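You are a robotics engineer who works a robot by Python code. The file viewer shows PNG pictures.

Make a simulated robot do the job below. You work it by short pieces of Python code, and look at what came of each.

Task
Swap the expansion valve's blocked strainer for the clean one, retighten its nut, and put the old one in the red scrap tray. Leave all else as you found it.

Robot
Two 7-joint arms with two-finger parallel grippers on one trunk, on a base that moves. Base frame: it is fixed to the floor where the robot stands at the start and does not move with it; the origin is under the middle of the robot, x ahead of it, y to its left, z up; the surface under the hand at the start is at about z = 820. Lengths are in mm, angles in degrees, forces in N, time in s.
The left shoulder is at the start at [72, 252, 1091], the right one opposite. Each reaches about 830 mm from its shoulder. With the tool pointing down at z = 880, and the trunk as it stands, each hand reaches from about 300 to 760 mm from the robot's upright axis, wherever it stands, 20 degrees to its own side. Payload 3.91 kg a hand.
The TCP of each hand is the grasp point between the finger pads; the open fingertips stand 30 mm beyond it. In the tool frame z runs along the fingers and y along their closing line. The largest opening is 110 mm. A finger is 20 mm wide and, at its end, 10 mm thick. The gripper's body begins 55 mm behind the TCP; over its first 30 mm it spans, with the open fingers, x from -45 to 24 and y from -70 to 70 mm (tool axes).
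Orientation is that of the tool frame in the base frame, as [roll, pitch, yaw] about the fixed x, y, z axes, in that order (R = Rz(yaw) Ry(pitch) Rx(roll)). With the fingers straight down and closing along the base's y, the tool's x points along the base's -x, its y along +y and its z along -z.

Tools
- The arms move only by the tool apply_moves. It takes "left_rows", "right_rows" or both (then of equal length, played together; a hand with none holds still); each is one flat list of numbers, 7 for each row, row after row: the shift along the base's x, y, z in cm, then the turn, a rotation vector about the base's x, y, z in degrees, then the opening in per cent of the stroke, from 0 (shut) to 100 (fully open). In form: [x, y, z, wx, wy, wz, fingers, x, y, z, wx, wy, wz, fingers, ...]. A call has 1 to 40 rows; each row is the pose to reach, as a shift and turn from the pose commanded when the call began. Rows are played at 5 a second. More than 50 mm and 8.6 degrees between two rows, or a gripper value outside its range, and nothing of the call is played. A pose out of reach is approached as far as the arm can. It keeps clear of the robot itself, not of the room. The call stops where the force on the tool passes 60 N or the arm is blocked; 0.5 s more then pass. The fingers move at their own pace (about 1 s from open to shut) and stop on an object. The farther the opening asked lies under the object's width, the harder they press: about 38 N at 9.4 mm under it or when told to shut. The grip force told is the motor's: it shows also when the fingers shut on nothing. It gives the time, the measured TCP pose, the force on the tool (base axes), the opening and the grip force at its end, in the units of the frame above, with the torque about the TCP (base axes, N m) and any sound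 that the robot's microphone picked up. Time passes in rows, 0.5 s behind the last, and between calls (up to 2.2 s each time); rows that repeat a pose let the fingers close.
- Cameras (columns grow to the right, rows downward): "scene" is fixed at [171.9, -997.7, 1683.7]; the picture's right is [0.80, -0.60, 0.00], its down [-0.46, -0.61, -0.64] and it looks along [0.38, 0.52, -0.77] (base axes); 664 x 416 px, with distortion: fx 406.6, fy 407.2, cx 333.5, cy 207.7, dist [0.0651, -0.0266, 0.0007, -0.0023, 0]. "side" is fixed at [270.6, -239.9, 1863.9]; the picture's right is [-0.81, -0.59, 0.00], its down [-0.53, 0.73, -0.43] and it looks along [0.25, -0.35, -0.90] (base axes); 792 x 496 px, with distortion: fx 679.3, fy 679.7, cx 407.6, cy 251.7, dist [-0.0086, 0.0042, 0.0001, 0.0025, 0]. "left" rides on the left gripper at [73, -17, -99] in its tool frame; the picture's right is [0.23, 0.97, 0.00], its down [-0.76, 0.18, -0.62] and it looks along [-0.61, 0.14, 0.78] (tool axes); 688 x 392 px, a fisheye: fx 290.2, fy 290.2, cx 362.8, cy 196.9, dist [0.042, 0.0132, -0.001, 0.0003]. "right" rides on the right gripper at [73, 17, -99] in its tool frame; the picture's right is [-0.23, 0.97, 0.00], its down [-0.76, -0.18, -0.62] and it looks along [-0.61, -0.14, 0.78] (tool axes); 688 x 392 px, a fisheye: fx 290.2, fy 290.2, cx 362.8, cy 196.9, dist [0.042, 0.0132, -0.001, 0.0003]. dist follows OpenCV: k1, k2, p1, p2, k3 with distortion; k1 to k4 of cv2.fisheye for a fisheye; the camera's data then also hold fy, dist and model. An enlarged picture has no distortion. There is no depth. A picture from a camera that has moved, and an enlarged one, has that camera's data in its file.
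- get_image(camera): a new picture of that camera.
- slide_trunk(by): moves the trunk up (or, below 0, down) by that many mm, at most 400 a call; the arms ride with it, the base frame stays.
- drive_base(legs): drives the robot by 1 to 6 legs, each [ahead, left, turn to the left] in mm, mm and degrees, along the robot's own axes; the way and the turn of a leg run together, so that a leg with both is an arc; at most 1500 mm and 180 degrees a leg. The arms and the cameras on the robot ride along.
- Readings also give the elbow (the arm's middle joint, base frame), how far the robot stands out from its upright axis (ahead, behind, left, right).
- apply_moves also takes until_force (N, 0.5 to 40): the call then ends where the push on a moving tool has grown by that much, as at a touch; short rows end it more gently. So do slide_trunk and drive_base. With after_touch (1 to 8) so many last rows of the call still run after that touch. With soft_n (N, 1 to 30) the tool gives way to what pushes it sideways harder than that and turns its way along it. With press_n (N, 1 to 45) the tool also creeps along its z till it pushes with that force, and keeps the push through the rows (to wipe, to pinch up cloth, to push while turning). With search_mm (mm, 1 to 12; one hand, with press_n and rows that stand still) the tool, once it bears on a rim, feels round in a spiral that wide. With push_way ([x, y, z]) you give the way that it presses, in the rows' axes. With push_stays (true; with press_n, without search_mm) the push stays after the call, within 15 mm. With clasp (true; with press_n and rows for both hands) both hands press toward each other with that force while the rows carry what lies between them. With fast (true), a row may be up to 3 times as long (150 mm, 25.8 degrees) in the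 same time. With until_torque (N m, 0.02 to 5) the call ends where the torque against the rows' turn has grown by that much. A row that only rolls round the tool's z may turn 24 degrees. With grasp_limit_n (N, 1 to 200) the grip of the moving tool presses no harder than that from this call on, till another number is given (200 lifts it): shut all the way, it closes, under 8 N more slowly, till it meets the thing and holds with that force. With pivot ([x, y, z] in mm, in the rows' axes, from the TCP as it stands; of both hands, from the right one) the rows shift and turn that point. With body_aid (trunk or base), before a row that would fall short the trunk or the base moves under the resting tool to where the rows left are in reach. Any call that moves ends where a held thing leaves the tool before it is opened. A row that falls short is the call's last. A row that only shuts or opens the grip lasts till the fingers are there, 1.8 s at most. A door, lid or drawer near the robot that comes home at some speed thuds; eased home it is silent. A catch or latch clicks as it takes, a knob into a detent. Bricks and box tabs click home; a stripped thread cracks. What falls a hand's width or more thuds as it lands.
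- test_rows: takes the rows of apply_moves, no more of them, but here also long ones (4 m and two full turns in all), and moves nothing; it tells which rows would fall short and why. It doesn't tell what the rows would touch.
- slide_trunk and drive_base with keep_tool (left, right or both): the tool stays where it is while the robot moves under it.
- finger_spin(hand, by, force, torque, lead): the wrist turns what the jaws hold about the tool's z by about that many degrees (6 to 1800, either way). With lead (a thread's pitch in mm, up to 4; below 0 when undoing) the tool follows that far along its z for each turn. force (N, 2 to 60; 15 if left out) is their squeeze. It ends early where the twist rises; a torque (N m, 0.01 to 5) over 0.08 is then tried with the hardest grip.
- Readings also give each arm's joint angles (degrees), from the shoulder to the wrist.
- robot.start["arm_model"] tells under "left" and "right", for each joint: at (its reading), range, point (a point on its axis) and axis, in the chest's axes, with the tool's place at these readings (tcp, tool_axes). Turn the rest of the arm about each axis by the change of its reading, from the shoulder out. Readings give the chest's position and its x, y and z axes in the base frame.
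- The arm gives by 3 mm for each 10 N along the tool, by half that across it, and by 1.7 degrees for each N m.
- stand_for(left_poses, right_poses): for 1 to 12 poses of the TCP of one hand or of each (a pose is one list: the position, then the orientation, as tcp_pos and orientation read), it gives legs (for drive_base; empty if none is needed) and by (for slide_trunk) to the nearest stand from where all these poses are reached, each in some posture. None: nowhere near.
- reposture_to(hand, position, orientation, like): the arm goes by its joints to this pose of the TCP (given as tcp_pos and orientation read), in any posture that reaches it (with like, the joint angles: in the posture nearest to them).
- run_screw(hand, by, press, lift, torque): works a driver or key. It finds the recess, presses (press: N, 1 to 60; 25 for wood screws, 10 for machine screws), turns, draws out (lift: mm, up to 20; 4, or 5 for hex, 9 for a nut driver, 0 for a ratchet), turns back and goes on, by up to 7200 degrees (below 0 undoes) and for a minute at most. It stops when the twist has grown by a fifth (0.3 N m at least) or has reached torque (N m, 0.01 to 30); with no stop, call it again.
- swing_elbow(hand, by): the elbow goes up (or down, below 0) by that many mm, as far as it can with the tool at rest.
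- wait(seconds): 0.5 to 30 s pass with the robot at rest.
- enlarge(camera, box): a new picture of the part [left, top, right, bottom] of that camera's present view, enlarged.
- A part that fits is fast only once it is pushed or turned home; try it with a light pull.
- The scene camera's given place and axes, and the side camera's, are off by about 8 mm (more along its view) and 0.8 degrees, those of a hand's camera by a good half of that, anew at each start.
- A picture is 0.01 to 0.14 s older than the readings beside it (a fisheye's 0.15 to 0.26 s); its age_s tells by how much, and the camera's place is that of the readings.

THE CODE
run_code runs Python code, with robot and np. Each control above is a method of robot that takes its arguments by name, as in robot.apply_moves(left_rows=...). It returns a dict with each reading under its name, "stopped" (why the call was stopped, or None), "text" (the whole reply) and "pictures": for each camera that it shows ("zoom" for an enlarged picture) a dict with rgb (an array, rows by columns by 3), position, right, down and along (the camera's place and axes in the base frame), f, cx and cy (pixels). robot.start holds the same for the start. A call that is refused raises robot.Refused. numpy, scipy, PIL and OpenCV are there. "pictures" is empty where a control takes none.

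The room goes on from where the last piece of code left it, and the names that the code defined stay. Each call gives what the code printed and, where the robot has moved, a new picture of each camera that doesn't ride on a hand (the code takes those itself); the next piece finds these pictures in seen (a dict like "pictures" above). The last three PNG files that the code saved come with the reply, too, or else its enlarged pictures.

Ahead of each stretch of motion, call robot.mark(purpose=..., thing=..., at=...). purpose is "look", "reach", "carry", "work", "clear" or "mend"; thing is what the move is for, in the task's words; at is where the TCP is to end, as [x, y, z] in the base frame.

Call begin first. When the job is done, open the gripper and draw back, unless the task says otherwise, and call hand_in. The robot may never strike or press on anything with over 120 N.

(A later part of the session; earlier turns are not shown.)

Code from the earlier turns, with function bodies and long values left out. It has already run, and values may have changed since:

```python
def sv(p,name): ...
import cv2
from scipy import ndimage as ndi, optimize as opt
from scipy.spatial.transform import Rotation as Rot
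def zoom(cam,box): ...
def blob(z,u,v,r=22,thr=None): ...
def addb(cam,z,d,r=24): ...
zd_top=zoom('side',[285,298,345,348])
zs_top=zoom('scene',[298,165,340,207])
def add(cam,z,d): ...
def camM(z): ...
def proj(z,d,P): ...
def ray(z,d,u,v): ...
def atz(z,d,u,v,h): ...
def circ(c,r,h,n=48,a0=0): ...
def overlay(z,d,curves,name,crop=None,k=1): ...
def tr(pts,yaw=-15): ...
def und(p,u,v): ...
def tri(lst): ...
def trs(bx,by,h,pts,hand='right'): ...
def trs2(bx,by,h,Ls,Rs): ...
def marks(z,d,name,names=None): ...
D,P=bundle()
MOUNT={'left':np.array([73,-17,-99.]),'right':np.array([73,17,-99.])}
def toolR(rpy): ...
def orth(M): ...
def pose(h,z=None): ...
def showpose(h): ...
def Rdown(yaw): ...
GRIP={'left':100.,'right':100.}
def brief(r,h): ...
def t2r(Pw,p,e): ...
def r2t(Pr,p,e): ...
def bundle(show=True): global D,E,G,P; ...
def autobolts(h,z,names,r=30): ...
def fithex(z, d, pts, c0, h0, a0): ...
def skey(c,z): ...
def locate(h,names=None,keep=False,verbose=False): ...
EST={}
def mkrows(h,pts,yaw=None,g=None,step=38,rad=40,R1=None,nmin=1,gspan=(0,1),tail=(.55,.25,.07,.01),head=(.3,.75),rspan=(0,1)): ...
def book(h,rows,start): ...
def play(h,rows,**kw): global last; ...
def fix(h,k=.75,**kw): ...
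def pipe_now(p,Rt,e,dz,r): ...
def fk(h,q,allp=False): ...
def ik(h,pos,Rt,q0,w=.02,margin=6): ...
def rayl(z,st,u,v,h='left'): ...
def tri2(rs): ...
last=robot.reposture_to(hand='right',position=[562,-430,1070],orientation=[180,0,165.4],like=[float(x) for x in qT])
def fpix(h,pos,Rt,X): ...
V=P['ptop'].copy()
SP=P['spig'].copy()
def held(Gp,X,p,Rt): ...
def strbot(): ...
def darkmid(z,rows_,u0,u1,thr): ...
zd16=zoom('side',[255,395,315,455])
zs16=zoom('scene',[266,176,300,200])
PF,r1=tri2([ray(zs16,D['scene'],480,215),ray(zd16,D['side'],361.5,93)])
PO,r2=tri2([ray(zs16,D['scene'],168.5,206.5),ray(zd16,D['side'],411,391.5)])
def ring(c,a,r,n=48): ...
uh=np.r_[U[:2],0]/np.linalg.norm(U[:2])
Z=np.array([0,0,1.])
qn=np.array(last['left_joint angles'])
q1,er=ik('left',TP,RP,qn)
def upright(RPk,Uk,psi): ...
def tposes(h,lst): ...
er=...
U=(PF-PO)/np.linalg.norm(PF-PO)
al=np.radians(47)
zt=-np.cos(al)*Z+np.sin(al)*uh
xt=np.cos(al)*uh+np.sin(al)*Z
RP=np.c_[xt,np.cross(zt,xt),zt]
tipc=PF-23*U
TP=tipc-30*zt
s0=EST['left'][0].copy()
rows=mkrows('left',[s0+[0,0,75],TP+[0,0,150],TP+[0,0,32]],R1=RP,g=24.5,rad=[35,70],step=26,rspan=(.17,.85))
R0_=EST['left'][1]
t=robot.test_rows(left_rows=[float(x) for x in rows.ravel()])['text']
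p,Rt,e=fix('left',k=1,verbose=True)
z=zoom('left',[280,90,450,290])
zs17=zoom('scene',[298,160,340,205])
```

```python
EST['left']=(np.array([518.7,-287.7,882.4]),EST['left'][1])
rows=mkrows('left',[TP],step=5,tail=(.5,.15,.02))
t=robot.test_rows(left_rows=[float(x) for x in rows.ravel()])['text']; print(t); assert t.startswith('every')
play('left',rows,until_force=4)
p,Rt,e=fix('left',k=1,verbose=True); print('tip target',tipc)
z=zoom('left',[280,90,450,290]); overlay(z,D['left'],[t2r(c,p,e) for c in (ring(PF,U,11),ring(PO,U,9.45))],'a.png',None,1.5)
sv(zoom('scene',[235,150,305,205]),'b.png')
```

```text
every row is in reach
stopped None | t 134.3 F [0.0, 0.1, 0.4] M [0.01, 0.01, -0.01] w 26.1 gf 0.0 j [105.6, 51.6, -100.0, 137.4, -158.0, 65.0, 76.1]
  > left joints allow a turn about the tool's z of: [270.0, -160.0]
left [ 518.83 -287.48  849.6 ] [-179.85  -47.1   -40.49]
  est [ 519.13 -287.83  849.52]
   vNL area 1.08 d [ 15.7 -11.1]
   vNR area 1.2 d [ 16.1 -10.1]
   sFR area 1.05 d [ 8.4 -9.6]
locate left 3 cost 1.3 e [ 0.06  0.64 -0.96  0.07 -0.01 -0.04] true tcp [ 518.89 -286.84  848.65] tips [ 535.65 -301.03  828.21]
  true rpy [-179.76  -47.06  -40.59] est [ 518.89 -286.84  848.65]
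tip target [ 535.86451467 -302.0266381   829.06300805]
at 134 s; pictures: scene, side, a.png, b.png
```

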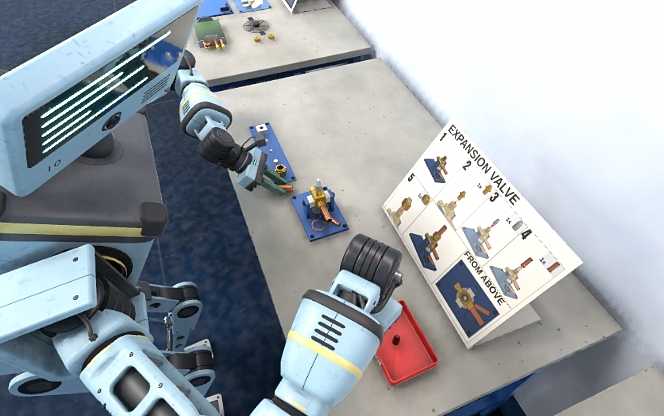

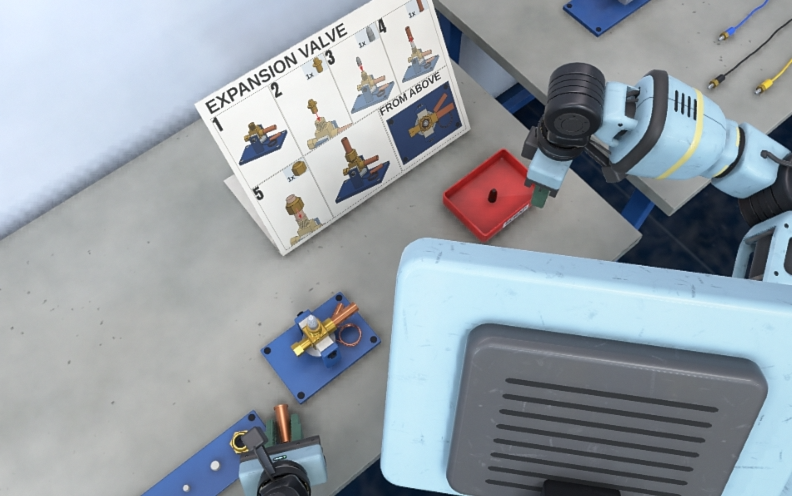

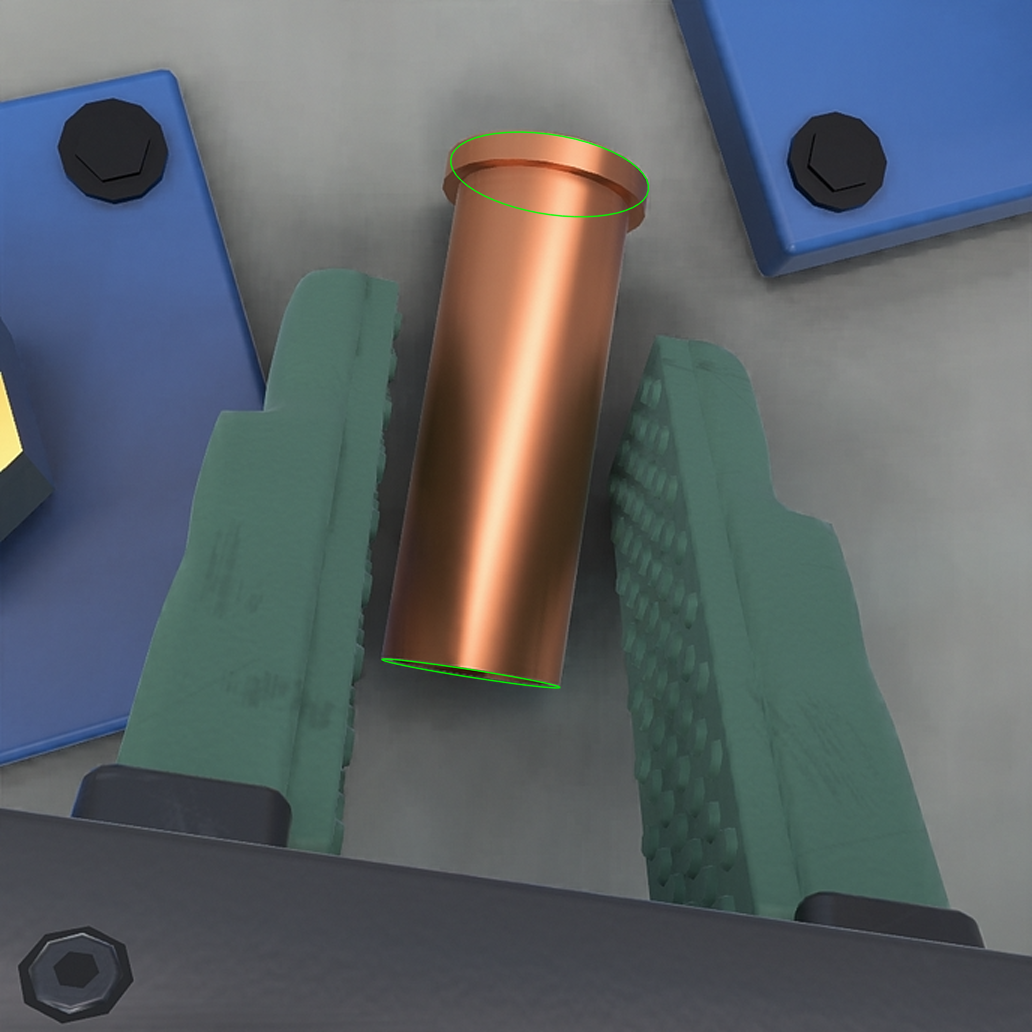

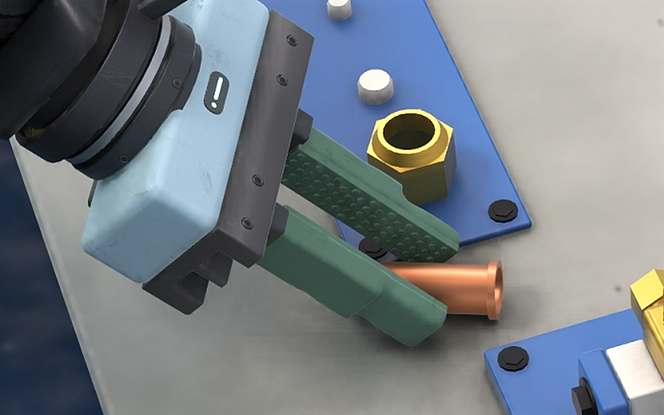

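```python
play('left',[[-.03,-.04,0,0,0,0,17],[-.03,-.04,0,0,0,0,8]])
p,Rt,e=fix('left',k=1); PG=(p+e[:3],Rot.from_rotvec(np.radians(e[3:])).as_matrix()@Rt)
fl=(PF-PG[0])@PG[1]; ol=(PO-PG[0])@PG[1]; print(fl,ol)
fl[1]=0; ol[1]=0; ul=(fl-ol)/np.linalg.norm(fl-ol)
def pipe_rings(p,Rt): return [p+c@Rt.T for c in (ring(fl,ul,11),ring(ol,ul,9.45))]
z=zoom('left',[280,90,450,290]); overlay(z,D['left'],pipe_rings(p,Rt),'a.png',None,1.5)
zs=zoom('scene',[266,176,300,200]); overlay(zs,D['scene'],[r2t(c,p,e) for c in pipe_rings(p,Rt)],'b.png',None,1.5)
s0,R0_=EST['left']
RU=upright(None,R0_@ul,92)@R0_
hover=np.r_[SP[:2],966]-RU@fl; print(hover)
rows=mkrows('left',[s0+[0,0,150],hover+[0,0,45],hover],R1=RU,rad=[90,35],step=22,rspan=(.1,.88))
keys=np.array([fl,ol,[10,24,30],[-10,-24,30],[24,70,-55],[24,-70,-55],[-45,70,-55],[-45,-70,-55],[100,-17,-80],[73,-45,-80]])
for r_ in rows[::2]:
    Rr=Rot.from_rotvec(np.radians(r_[3:6])).as_matrix()@R0_; a=s0+r_[:3]*10; K_=a+keys@Rr.T
    dv=np.linalg.norm(K_-np.c_[np.tile(SP[:2],(len(K_),1)),np.minimum(K_[:,2],955)],axis=1)
    print(np.round(K_[0]),'min z',round(K_[:,2].min()),'to valve',round(dv.min()),dv.argmin())
print(len(rows),robot.test_rows(left_rows=[float(x) for x in rows.ravel()])['text'])
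```

```text
stopped None | t 135.1 F [-0.1, -0.5, 0.8] M [0.01, 0.02, 0.01] w 17.4 gf 35.6 j [105.5, 51.4, -99.9, 137.4, -158.1, 65.2, 76.2]
  > left joints allow a turn about the tool's z of: [270.0, -160.0]
left [ 519.19 -288.26  849.  ] [-179.83  -47.1   -40.59]
  est [ 518.59 -287.24  848.65]
locate left 3 cost 1.9 e [-0.8   0.49 -1.12  0.03  0.02  0.04] true tcp [ 518.39 -287.77  847.88] tips [ 535.13 -301.97  827.44]
  true rpy [-179.81  -47.06  -40.56] est [ 518.39 -287.77  847.88]
[17.75117723 -0.48331347 45.69127594] [-21.07335246  -0.37192868   6.39506856]
[ 578.07581298 -413.22803101 1010.97905568]
[ 553. -317.  834.] min z 825 to valve 112 2
[ 553. -317.  861.] min z 852 to valve 112 2
[ 552. -312.  885.] min z 877 to valve 111 2
[ 551. -310.  909.] min z 905 to valve 109 2
[ 549. -314.  932.] min z 932 to valve 102 2
[ 549. -326.  954.] min z 954 to valve 90 2
[ 551. -346.  971.] min z 971 to valve 77 2
[ 555. -371.  983.] min z 983 to valve 65 0
[ 558. -398.  996.] min z 996 to valve 52 0
[ 564. -425.  994.] min z 994 to valve 40 0
[ 566. -428.  971.] min z 971 to valve 16 0
[ 566. -428.  966.] min z 966 to valve 11 0
24 every row is in reach
at 135 s; pictures: scene, side, a.png, b.png
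```

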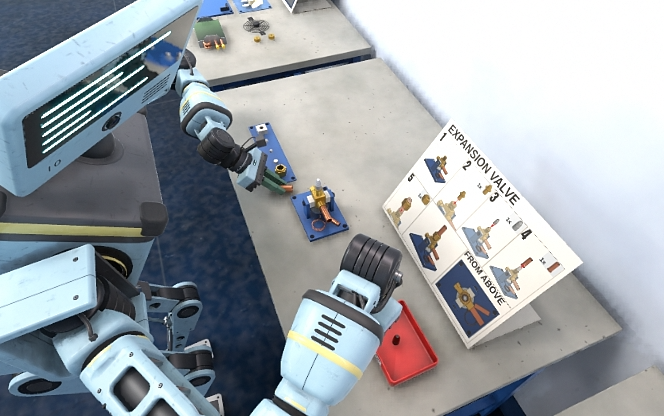

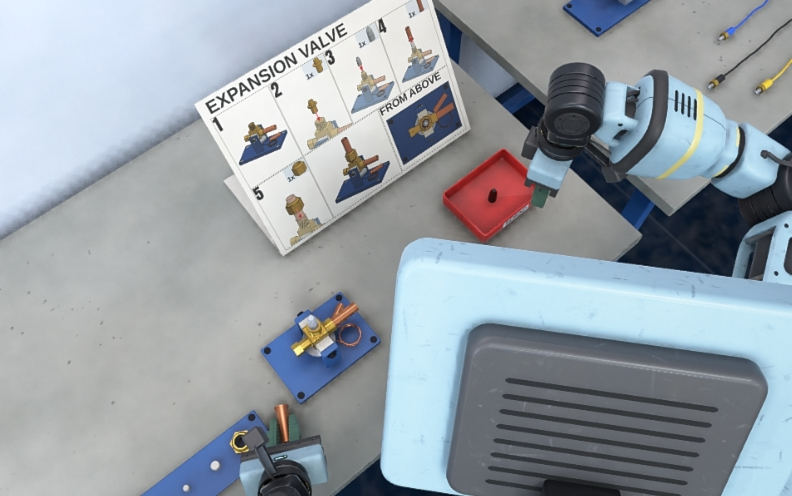

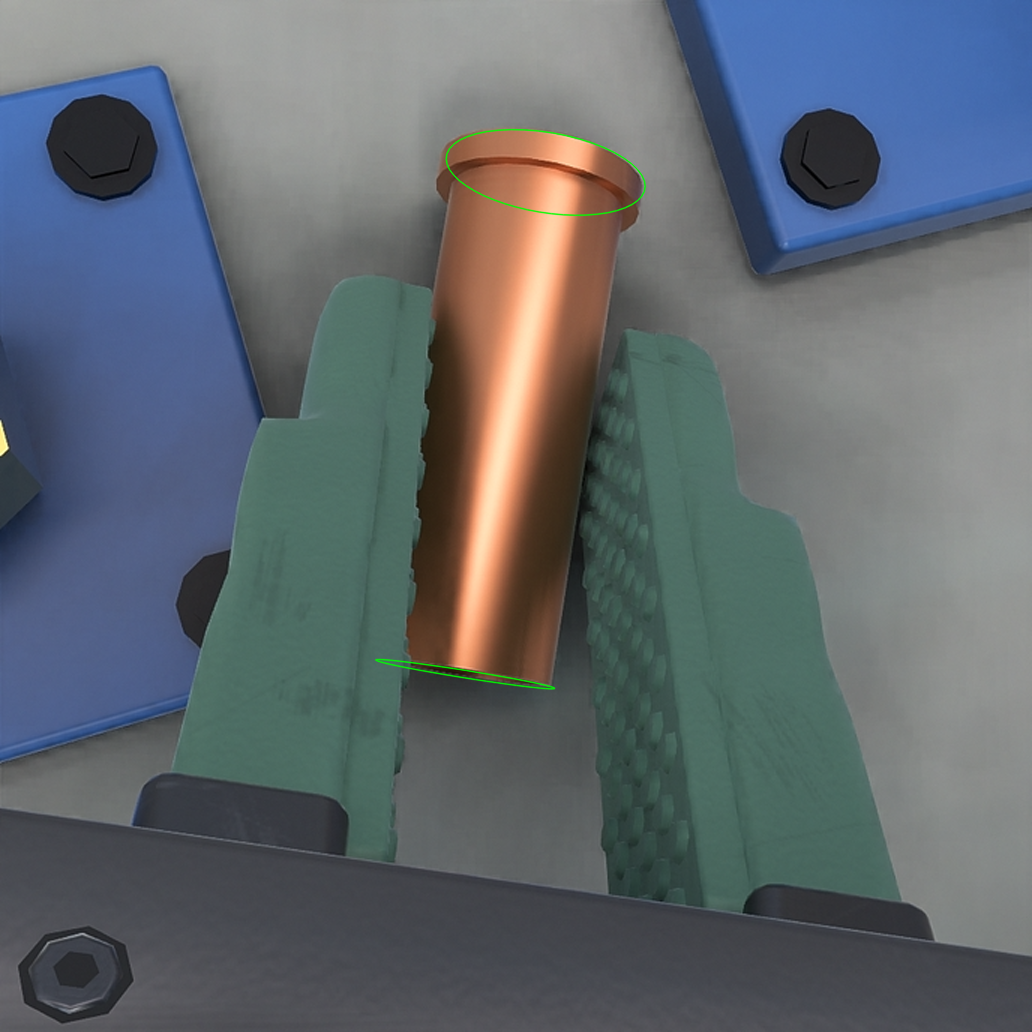

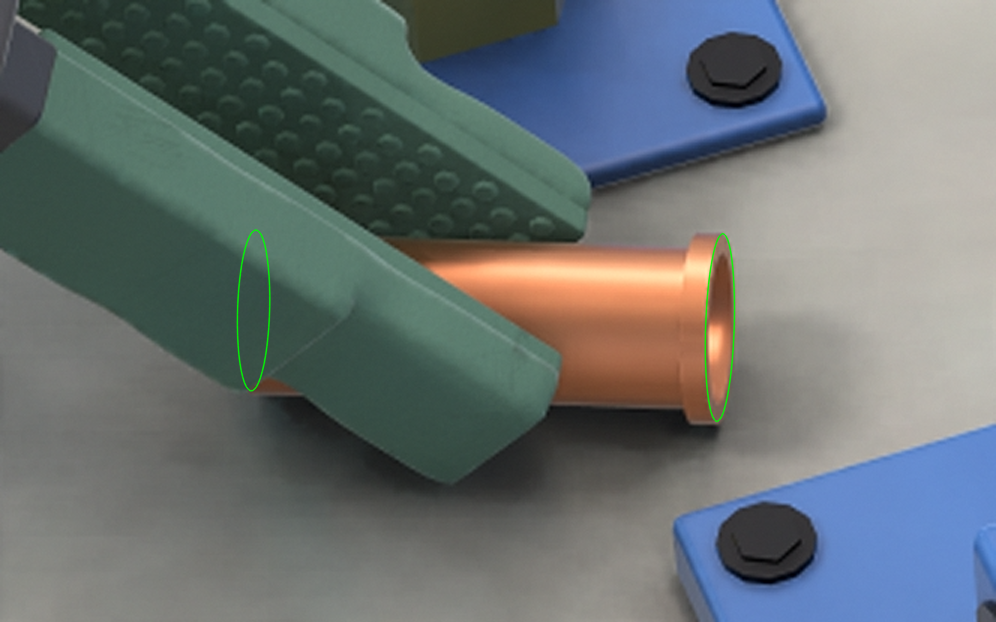

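```python
seat=np.r_[SP[:2],923.7]-RU@fl
robot.mark(purpose='carry',thing='inlet pipe over the strainer',at=[float(x) for x in seat])
play('left',rows)
p,Rt,e=fix('left',k=.6,verbose=True)
print('flare',r2t(p+Rt@fl,p,e),'top',r2t(p+Rt@ol,p,e))
z=zoom('left',[280,40,470,280]); overlay(z,D['left'],pipe_rings(p,Rt)+[t2r(circ(SP,3.4,954.6),p,e)],'a.png',None,1.5); zl18=z; st18=(p,Rt,e)
zs18=zoom('scene',[298,150,340,200]); overlay(zs18,D['scene'],[r2t(c,p,e) for c in pipe_rings(p,Rt)],'b.png',None,1.5)
stR=locate('right'); zr18=zoom('right',[625,225,687,305]); overlay(zr18,D['right'],[t2r(r2t(c,p,e),stR[0],stR[2]) for c in pipe_rings(p,Rt)]+[t2r(circ(SP,3.4,954.6),stR[0],stR[2])],'c.png',None,1.5)
```

```text
stopped None | t 140.0 F [-1.5, 0.4, -0.5] M [0.02, 0.01, 0.0] w 17.5 gf 35.2 j [117.2, 24.2, -75.1, 76.1, -56.7, 80.8, 118.5]
  > left joints allow a turn about the tool's z of: [290.0, -90.0]
left [ 578.43 -414.1  1012.63] [-179.9    44.69   51.78]
  est [ 578.08 -413.23 1010.98]
   vFR area 1.14 d [-3.   3.5]
locate left 1 cost 0.1 e [ 0.17  0.1  -0.15  0.01 -0.01  0.01] true tcp [ 578.59 -414.   1012.48] tips [ 565.51 -430.54  991.15]
  true rpy [-179.9    44.67   51.79] est [ 578.39 -413.69 1011.88]
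flare [[ 566.47196501 -429.27041513  967.51110062]] top [[ 566.53505225 -429.29969222 1022.75176665]]
locate right 4 cost 1.4 e [ 0.15 -0.6   0.51  0.08 -0.07  0.09] true tcp [ 403.54 -791.17 1001.02] tips [ 403.62 -791.11  971.02]
at 140 s; pictures: scene, side, a.png, b.png, c.png
```

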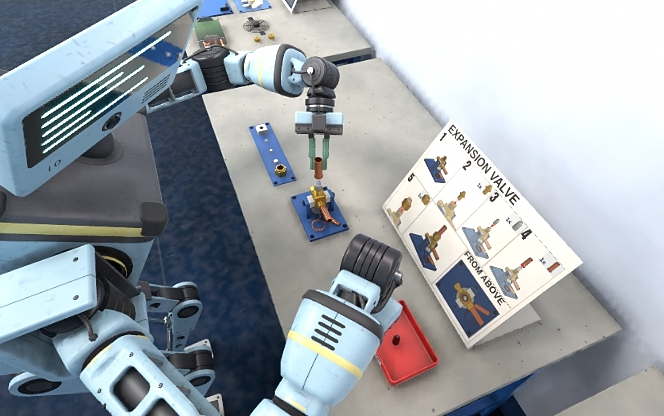

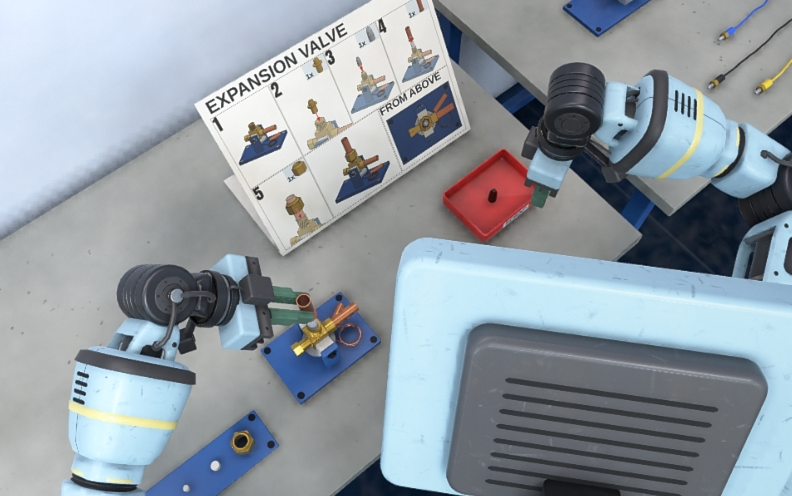

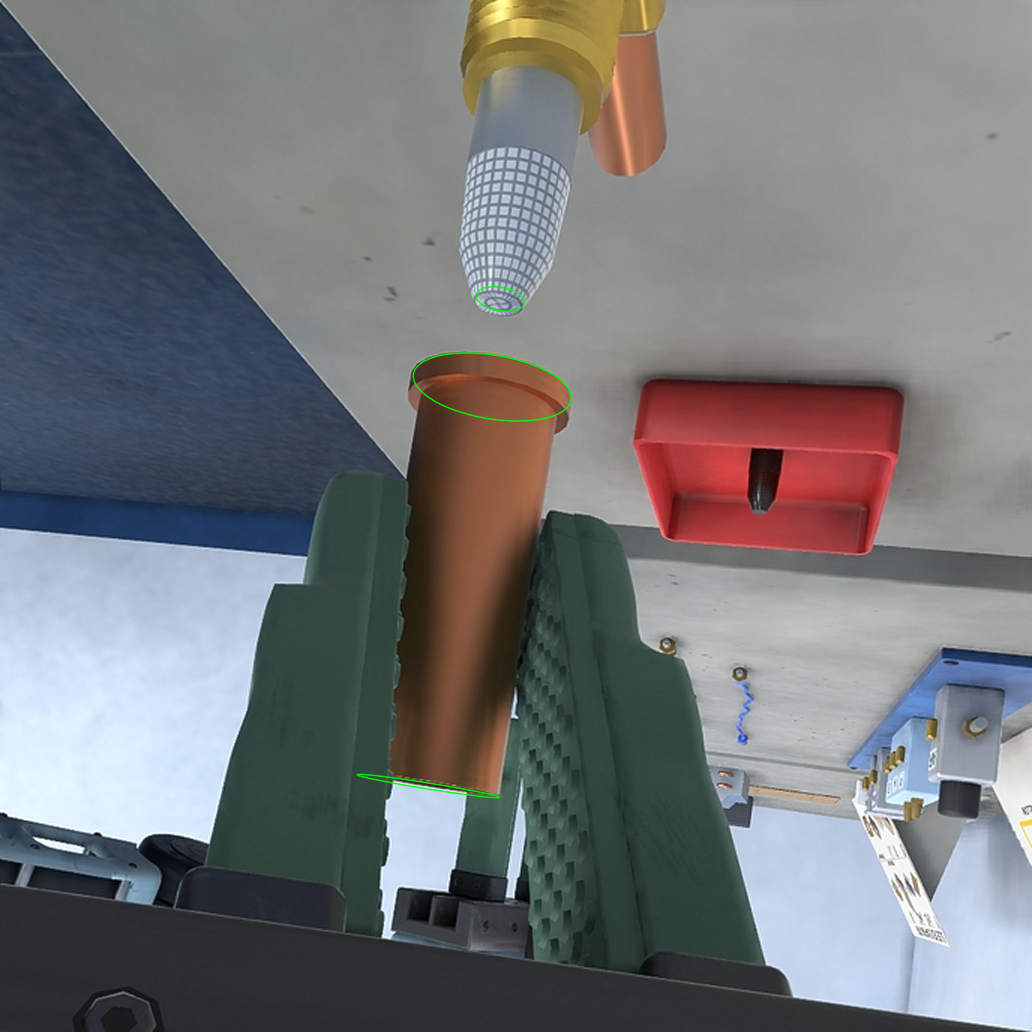

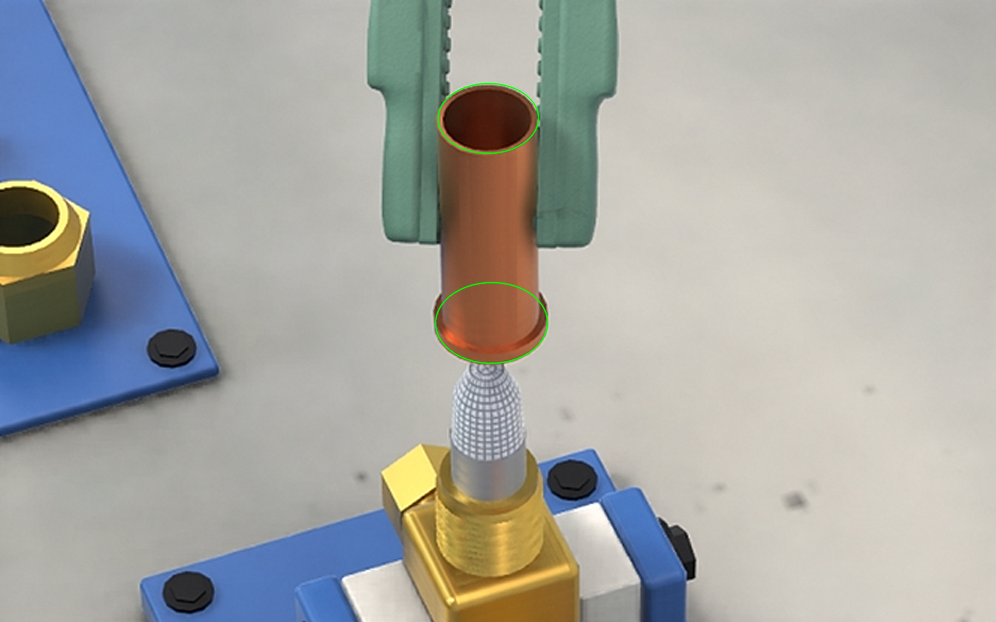

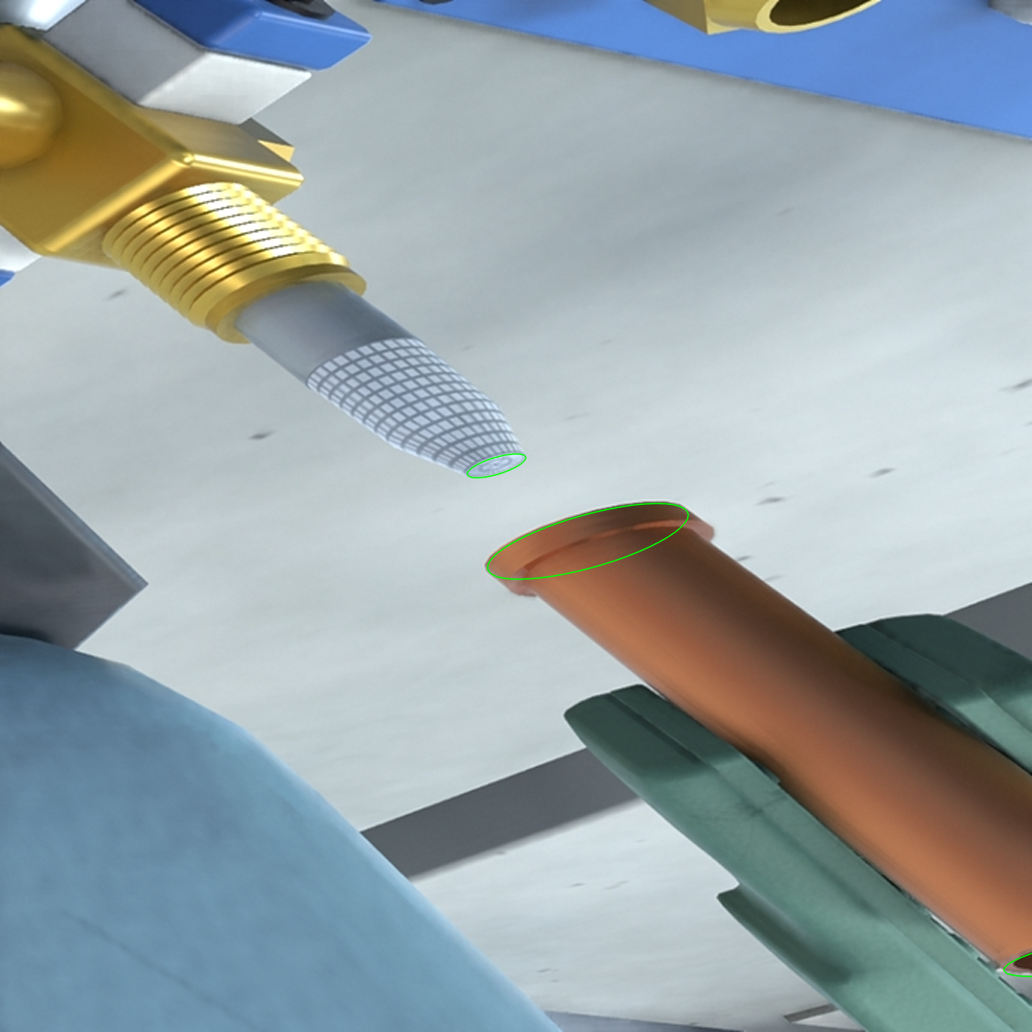

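```python
def fitring(views,c0,r,dr=.45,free=(0,1,2),span=2.0):
    # circle whose inside is darker than its rim
    gs=[(z,d,st,cv2.GaussianBlur(z['rgb'][...,0].astype(float),(0,0),.8)) for z,d,st in views]
    def score(c):
        s=0
        for z,d,st,g in gs:
            f=(lambda X:t2r(X,st[0],st[2])) if st else (lambda X:X)
            a=proj(z,d,f(circ(c,r+dr,c[2]))); b=proj(z,d,f(circ(c,r-dr,c[2])))
            s+=np.mean(ndi.map_coordinates(g,a.T[::-1],order=1)-ndi.map_coordinates(g,b.T[::-1],order=1))
        return -s
    best=None
    for k in range(7):
        x0=np.array(c0,float)+(np.random.uniform(-1,1,3)*span*.5 if k else 0)
        s=opt.minimize(score,x0,method='Nelder-Mead',options=dict(initial_simplex=x0+np.vstack([np.zeros(3),np.eye(3)*.6]),xatol=.02,fatol=.05))
        if best is None or s.fun<best.fun: best=s
    return best.x,round(-best.fun,1)
def pipetop(c0):
    global zs_,zd_
    zs_=zoom('scene',[300,152,340,192]); zd_=zoom('side',[282,284,334,332])
    c,s=fitring([(zs_,D['scene'],None),(zd_,D['side'],None)],c0,8.3,.3); print('pipe top',np.round(c,2),s); return c
ref,s=fitring([(zs_top,D['scene'],None),(zd_top,D['side'],None)],V,8.3,.3); print('start',ref,s)
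c=pipetop([566.5,-429.3,1022.7])
d=np.r_[(ref[:2]-c[:2])*.8,-23]; print(d)
assert np.abs(d[:2]).max()<2.5
robot.mark(purpose='work',thing='inlet pipe over the strainer',at=[float(x) for x in seat])
rows=[[d[0]/10*min(1,f*3),d[1]/10*min(1,f*3),d[2]/10*f,0,0,0,8] for f in (.1,.28,.47,.66,.84,.96,1)]
play('left',rows,until_force=4)
c=pipetop(c+d)
overlay(zs_,D['scene'],[circ(c,8.3,c[2])],'a.png',None,1.3); overlay(zd_,D['side'],[circ(c,8.3,c[2])],'b.png',None,1.3)
sv(zoom('left',[280,60,450,250]),'c.png')
```

```text
start [ 565.88827021 -428.42262287  979.0025309 ] 303.5
pipe top [ 567.05 -428.71 1021.73] 186.5
[ -0.92734106   0.22899639 -23.        ]
stopped None | t 141.7 F [0.5, 0.7, -1.2] M [0.02, 0.01, 0.01] w 17.5 gf 35.9 j [115.1, 24.8, -75.8, 77.0, -57.8, 79.2, 117.4]
  > left joints allow a turn about the tool's z of: [290.0, -90.0]
left [ 578.54 -413.12  989.39] [-179.99   44.75   51.61]
  est [ 577.46 -413.46  988.88]
pipe top [ 566.75 -427.84  998.19] 197.5
at 142 s; pictures: scene, side, a.png, b.png, c.png
```

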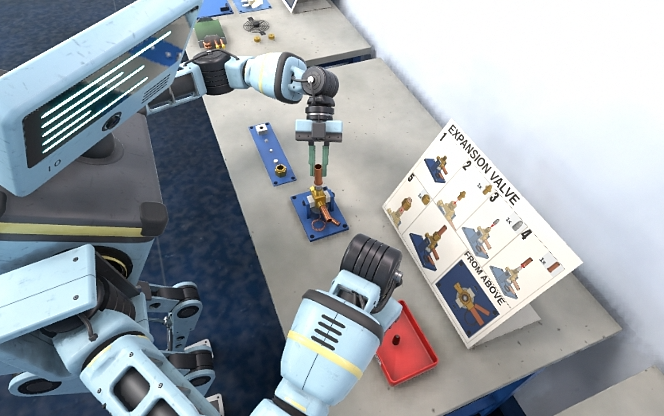

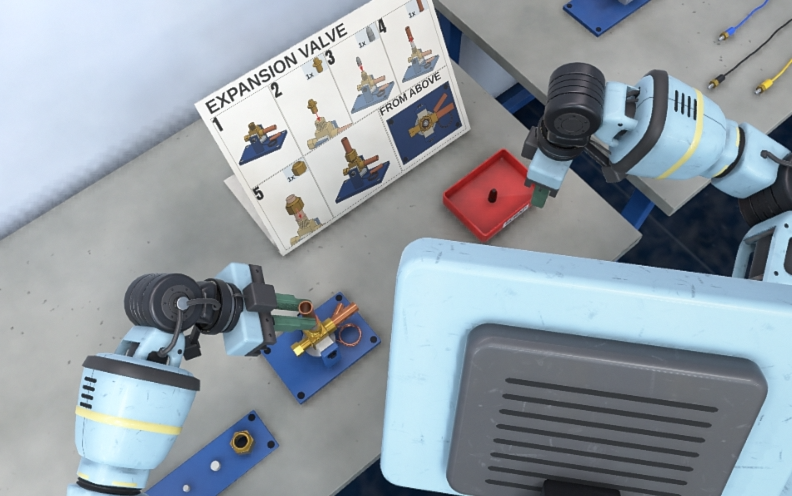

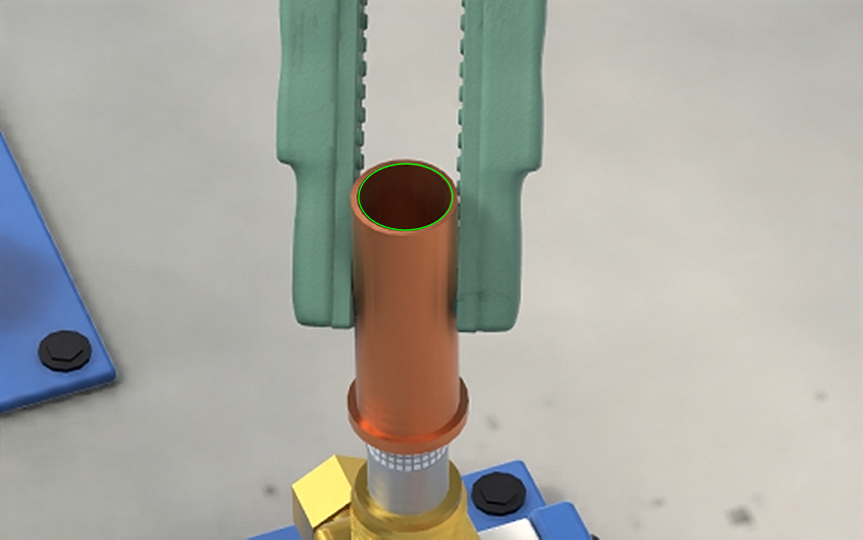

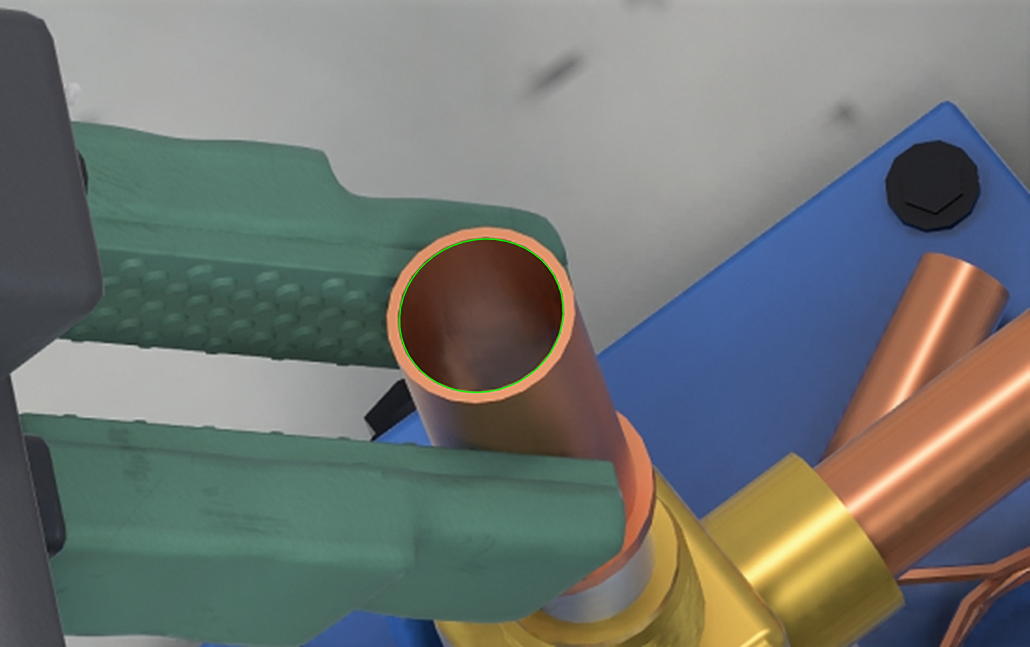

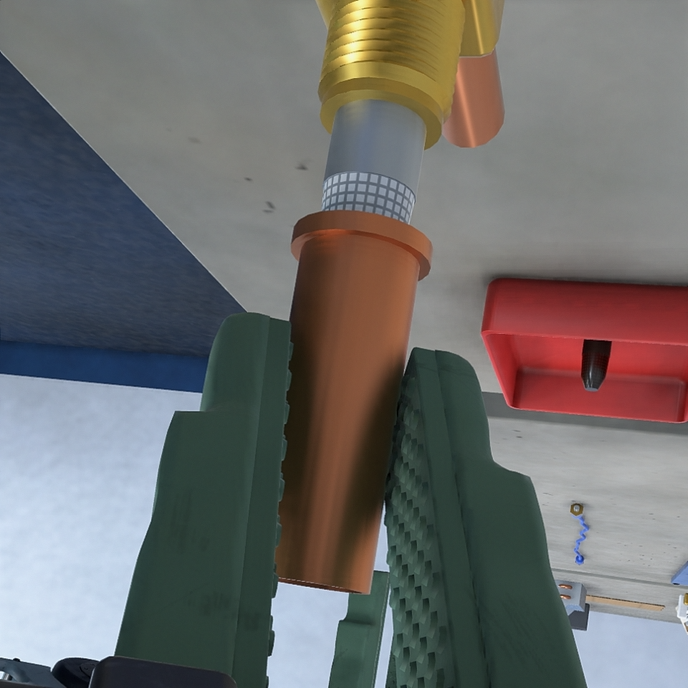

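```python
d=np.r_[(ref[:2]-c[:2])*.85,-15]
rows=[[d[0]/10*min(1,f*4),d[1]/10*min(1,f*4),d[2]/10*f,0,0,0,8] for f in (.1,.28,.5,.72,.9,1)]
play('left',rows,until_force=4)
c=pipetop(c+d)
if last['stopped'] is None:
    d=np.clip((ref[:2]-c[:2])*.6,-.6,.6)
    rows=[[d[0]/10,d[1]/10,-.13*k,0,0,0,8] for k in range(1,10)]
    play('left',rows,until_force=7)
    c=pipetop(ref)
overlay(zs_,D['scene'],[circ(c,8.3,c[2])],'a.png',None,1.3)
sv(zoom('left',[300,70,430,200]),'b.png')
sv(zoom('right',[625,225,687,287]),'c.png')
```

```text
stopped None | t 143.2 F [-0.3, 0.2, -1.1] M [0.0, 0.04, -0.03] w 17.5 gf 35.5 j [113.8, 24.8, -76.4, 77.4, -58.6, 78.1, 116.7]
  > left joints allow a turn about the tool's z of: [290.0, -90.0]
left [ 577.67 -413.75  974.04] [-179.93   44.69   51.62]
  est [ 576.73 -413.96  973.88]
pipe top [ 565.47 -429.25  983.82] 197.3
stopped stopped in row 8 (left hand): the force on the tool changed by as much as was asked; the commanded pose now lies on the row's line, as far along as the tool got | t 145.2 F [-0.5, -0.5, 0.7] M [-0.01, -0.02, -0.01] w 17.5 gf 34.8 j [113.3, 25.0, -76.5, 77.5, -58.8, 77.9, 116.3]
  > left joints allow a turn about the tool's z of: [290.0, -60.0]
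  > stopped in row 8 (left hand): the force on the tool changed by as much as was asked; the commanded pose now lies on the row's line, as far along as the tool got
left [ 577.19 -411.58  969.76] [-179.89   44.75   51.67]
  est [ 577.19 -411.58  969.76]
pipe top [ 566.26 -427.83  978.74] 194.9
at 145 s; pictures: scene, side, a.png, b.png, c.png
```

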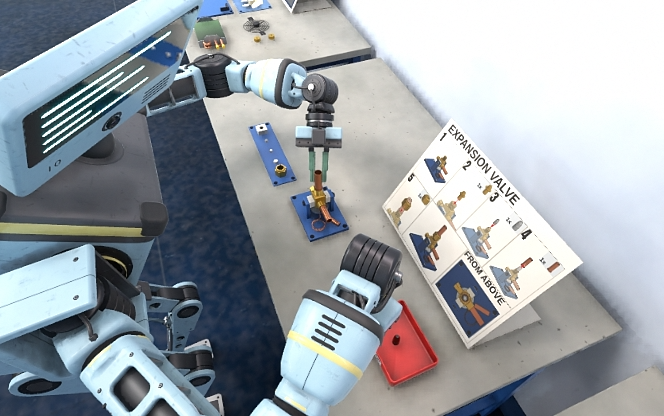

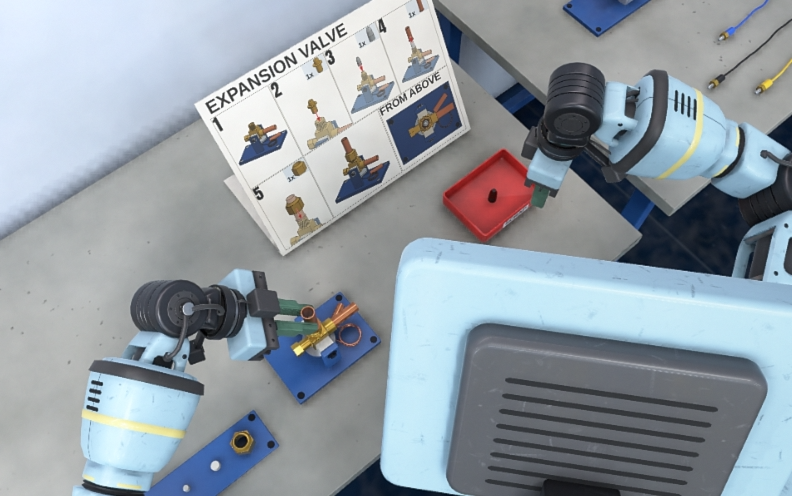

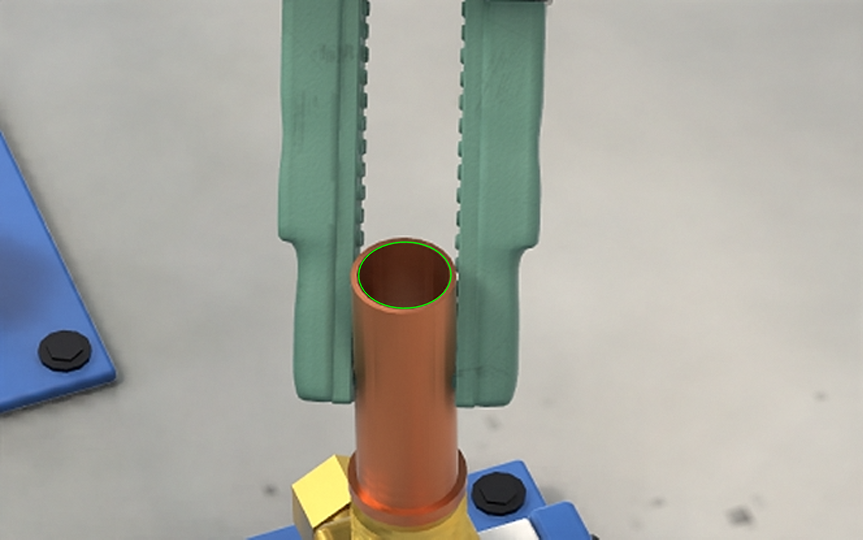

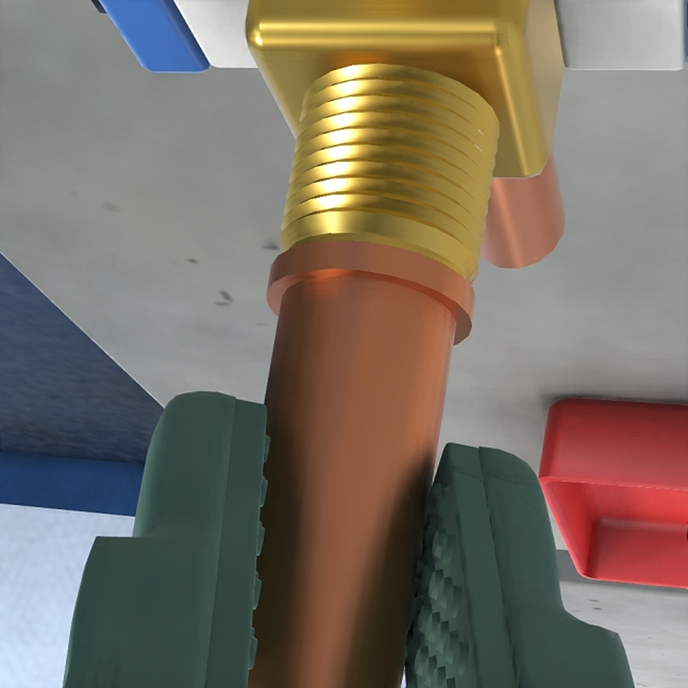

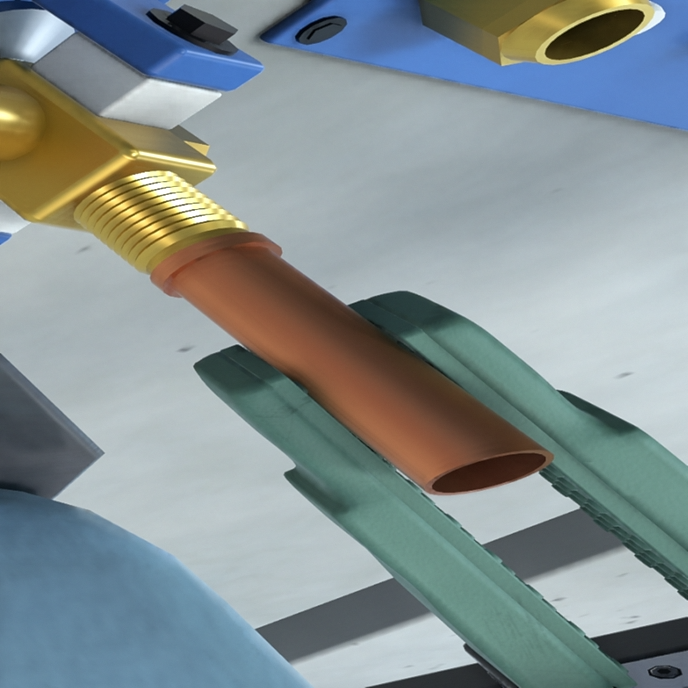

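```python
zsn=zoom('scene',[268,158,296,184]); zdn=zoom('side',[220,422,264,460])
NC,s=fitring([(zsn,D['scene'],None),(zdn,D['side'],None)],[562.5,-241.5,845.7],10.0,.3); print('nut top',NC,s)
overlay(zdn,D['side'],[circ(NC,10,NC[2]),circ(NC,17.1,842,6,45.5)],'c.png',None,1.2)
EST['left']=(np.r_[c[:2],923.6]-RU@fl,RU.copy())
robot.mark(purpose='clear',thing='inlet pipe over the strainer',at=[600,-385,1010])
play('left',[[-.025,-.035,0,0,0,0,8],[-.025,-.035,0,0,0,0,30]])
robot.mark(purpose='reach',thing='expansion valve nut',at=[float(NC[0]),float(NC[1]),856])
s0,R0_=EST['left']; YN=45.5-180
rows=mkrows('left',[s0-RU[:,2]*65,[NC[0],NC[1],1000],[NC[0],NC[1],890]],YN,37,rad=[30,80],step=32,rspan=(.12,.8),gspan=(0,.3))
for r_ in rows[::2]:
    Rr=Rot.from_rotvec(np.radians(r_[3:6])).as_matrix()@R0_; a=s0+r_[:3]*10; print(np.round(a+30*Rr[:,2]),np.round(a+Rr@MOUNT['left']))
t=robot.test_rows(left_rows=[float(x) for x in rows.ravel()])['text']; print(t); assert t.startswith('every')
play('left',rows)
p,Rt,e=fix('left',k=1,verbose=True)
z=zoom('left',[280,40,450,230]); overlay(z,D['left'],[t2r(x,p,e) for x in (circ(NC,10,NC[2]),circ(NC,17.1,842,6,45.5))],'a.png',None,1.5)
PT=pipetop(ref); overlay(zd_,D['side'],[circ(PT,8.3,PT[2])],'b.png',None,1.2)
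```

```text
nut top [ 562.8263262  -241.6280974   847.54317849] 283.0
stopped None | t 145.9 F [0.0, 0.0, -0.1] M [0.0, -0.01, 0.0] w 33.3 gf 0.0 j [113.3, 24.9, -76.5, 77.5, -58.9, 77.8, 116.4]
  > left joints allow a turn about the tool's z of: [290.0, -60.0]
left [ 575.94 -413.95  969.03] [-179.93   44.68   51.71]
  est [ 578.15 -412.94  968.58]
[ 569. -424.  954.] [ 645. -302.  995.]
[ 590. -384.  986.] [ 663. -268. 1044.]
[ 577. -318.  980.] [ 641. -218. 1070.]
[ 565. -260.  949.] [ 614. -182. 1067.]
[ 563. -242.  888.] [ 602. -178. 1017.]
[ 563. -242.  863.] [ 602. -178.  992.]
[ 563. -242.  860.] [ 602. -178.  989.]
every row is in reach
stopped None | t 148.8 F [0.4, 0.5, 0.6] M [0.0, 0.01, 0.02] w 40.6 gf 0.0 j [120.8, 42.9, -92.6, 109.4, -90.2, 87.7, 126.8]
  > left joints allow a turn about the tool's z of: [290.0, -40.0]
left [ 561.54 -240.72  890.8 ] [-179.99    0.08   45.57]
  est [ 562.83 -241.63  890.  ]
   vNR area 124.19 d [ 17.8 -54.9]
   vFL area 1.12 d [-8.2 -7.8]
   vFR area 121.63 d [10.2 54.2]
   sNR area 1.07 d [-6.8 -7.6]
locate left 2 cost 0.6 e [ 0.28 -0.51  0.54 -0.04 -0.02 -0.  ] true tcp [ 561.82 -241.23  891.34] tips [ 561.8  -241.28  861.34]
  true rpy [179.96   0.09  45.57] est [ 561.82 -241.23  891.34]
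pipe top [ 565.8  -427.89  978.94] 260.4
at 149 s; pictures: scene, side, c.png, a.png, b.png
```

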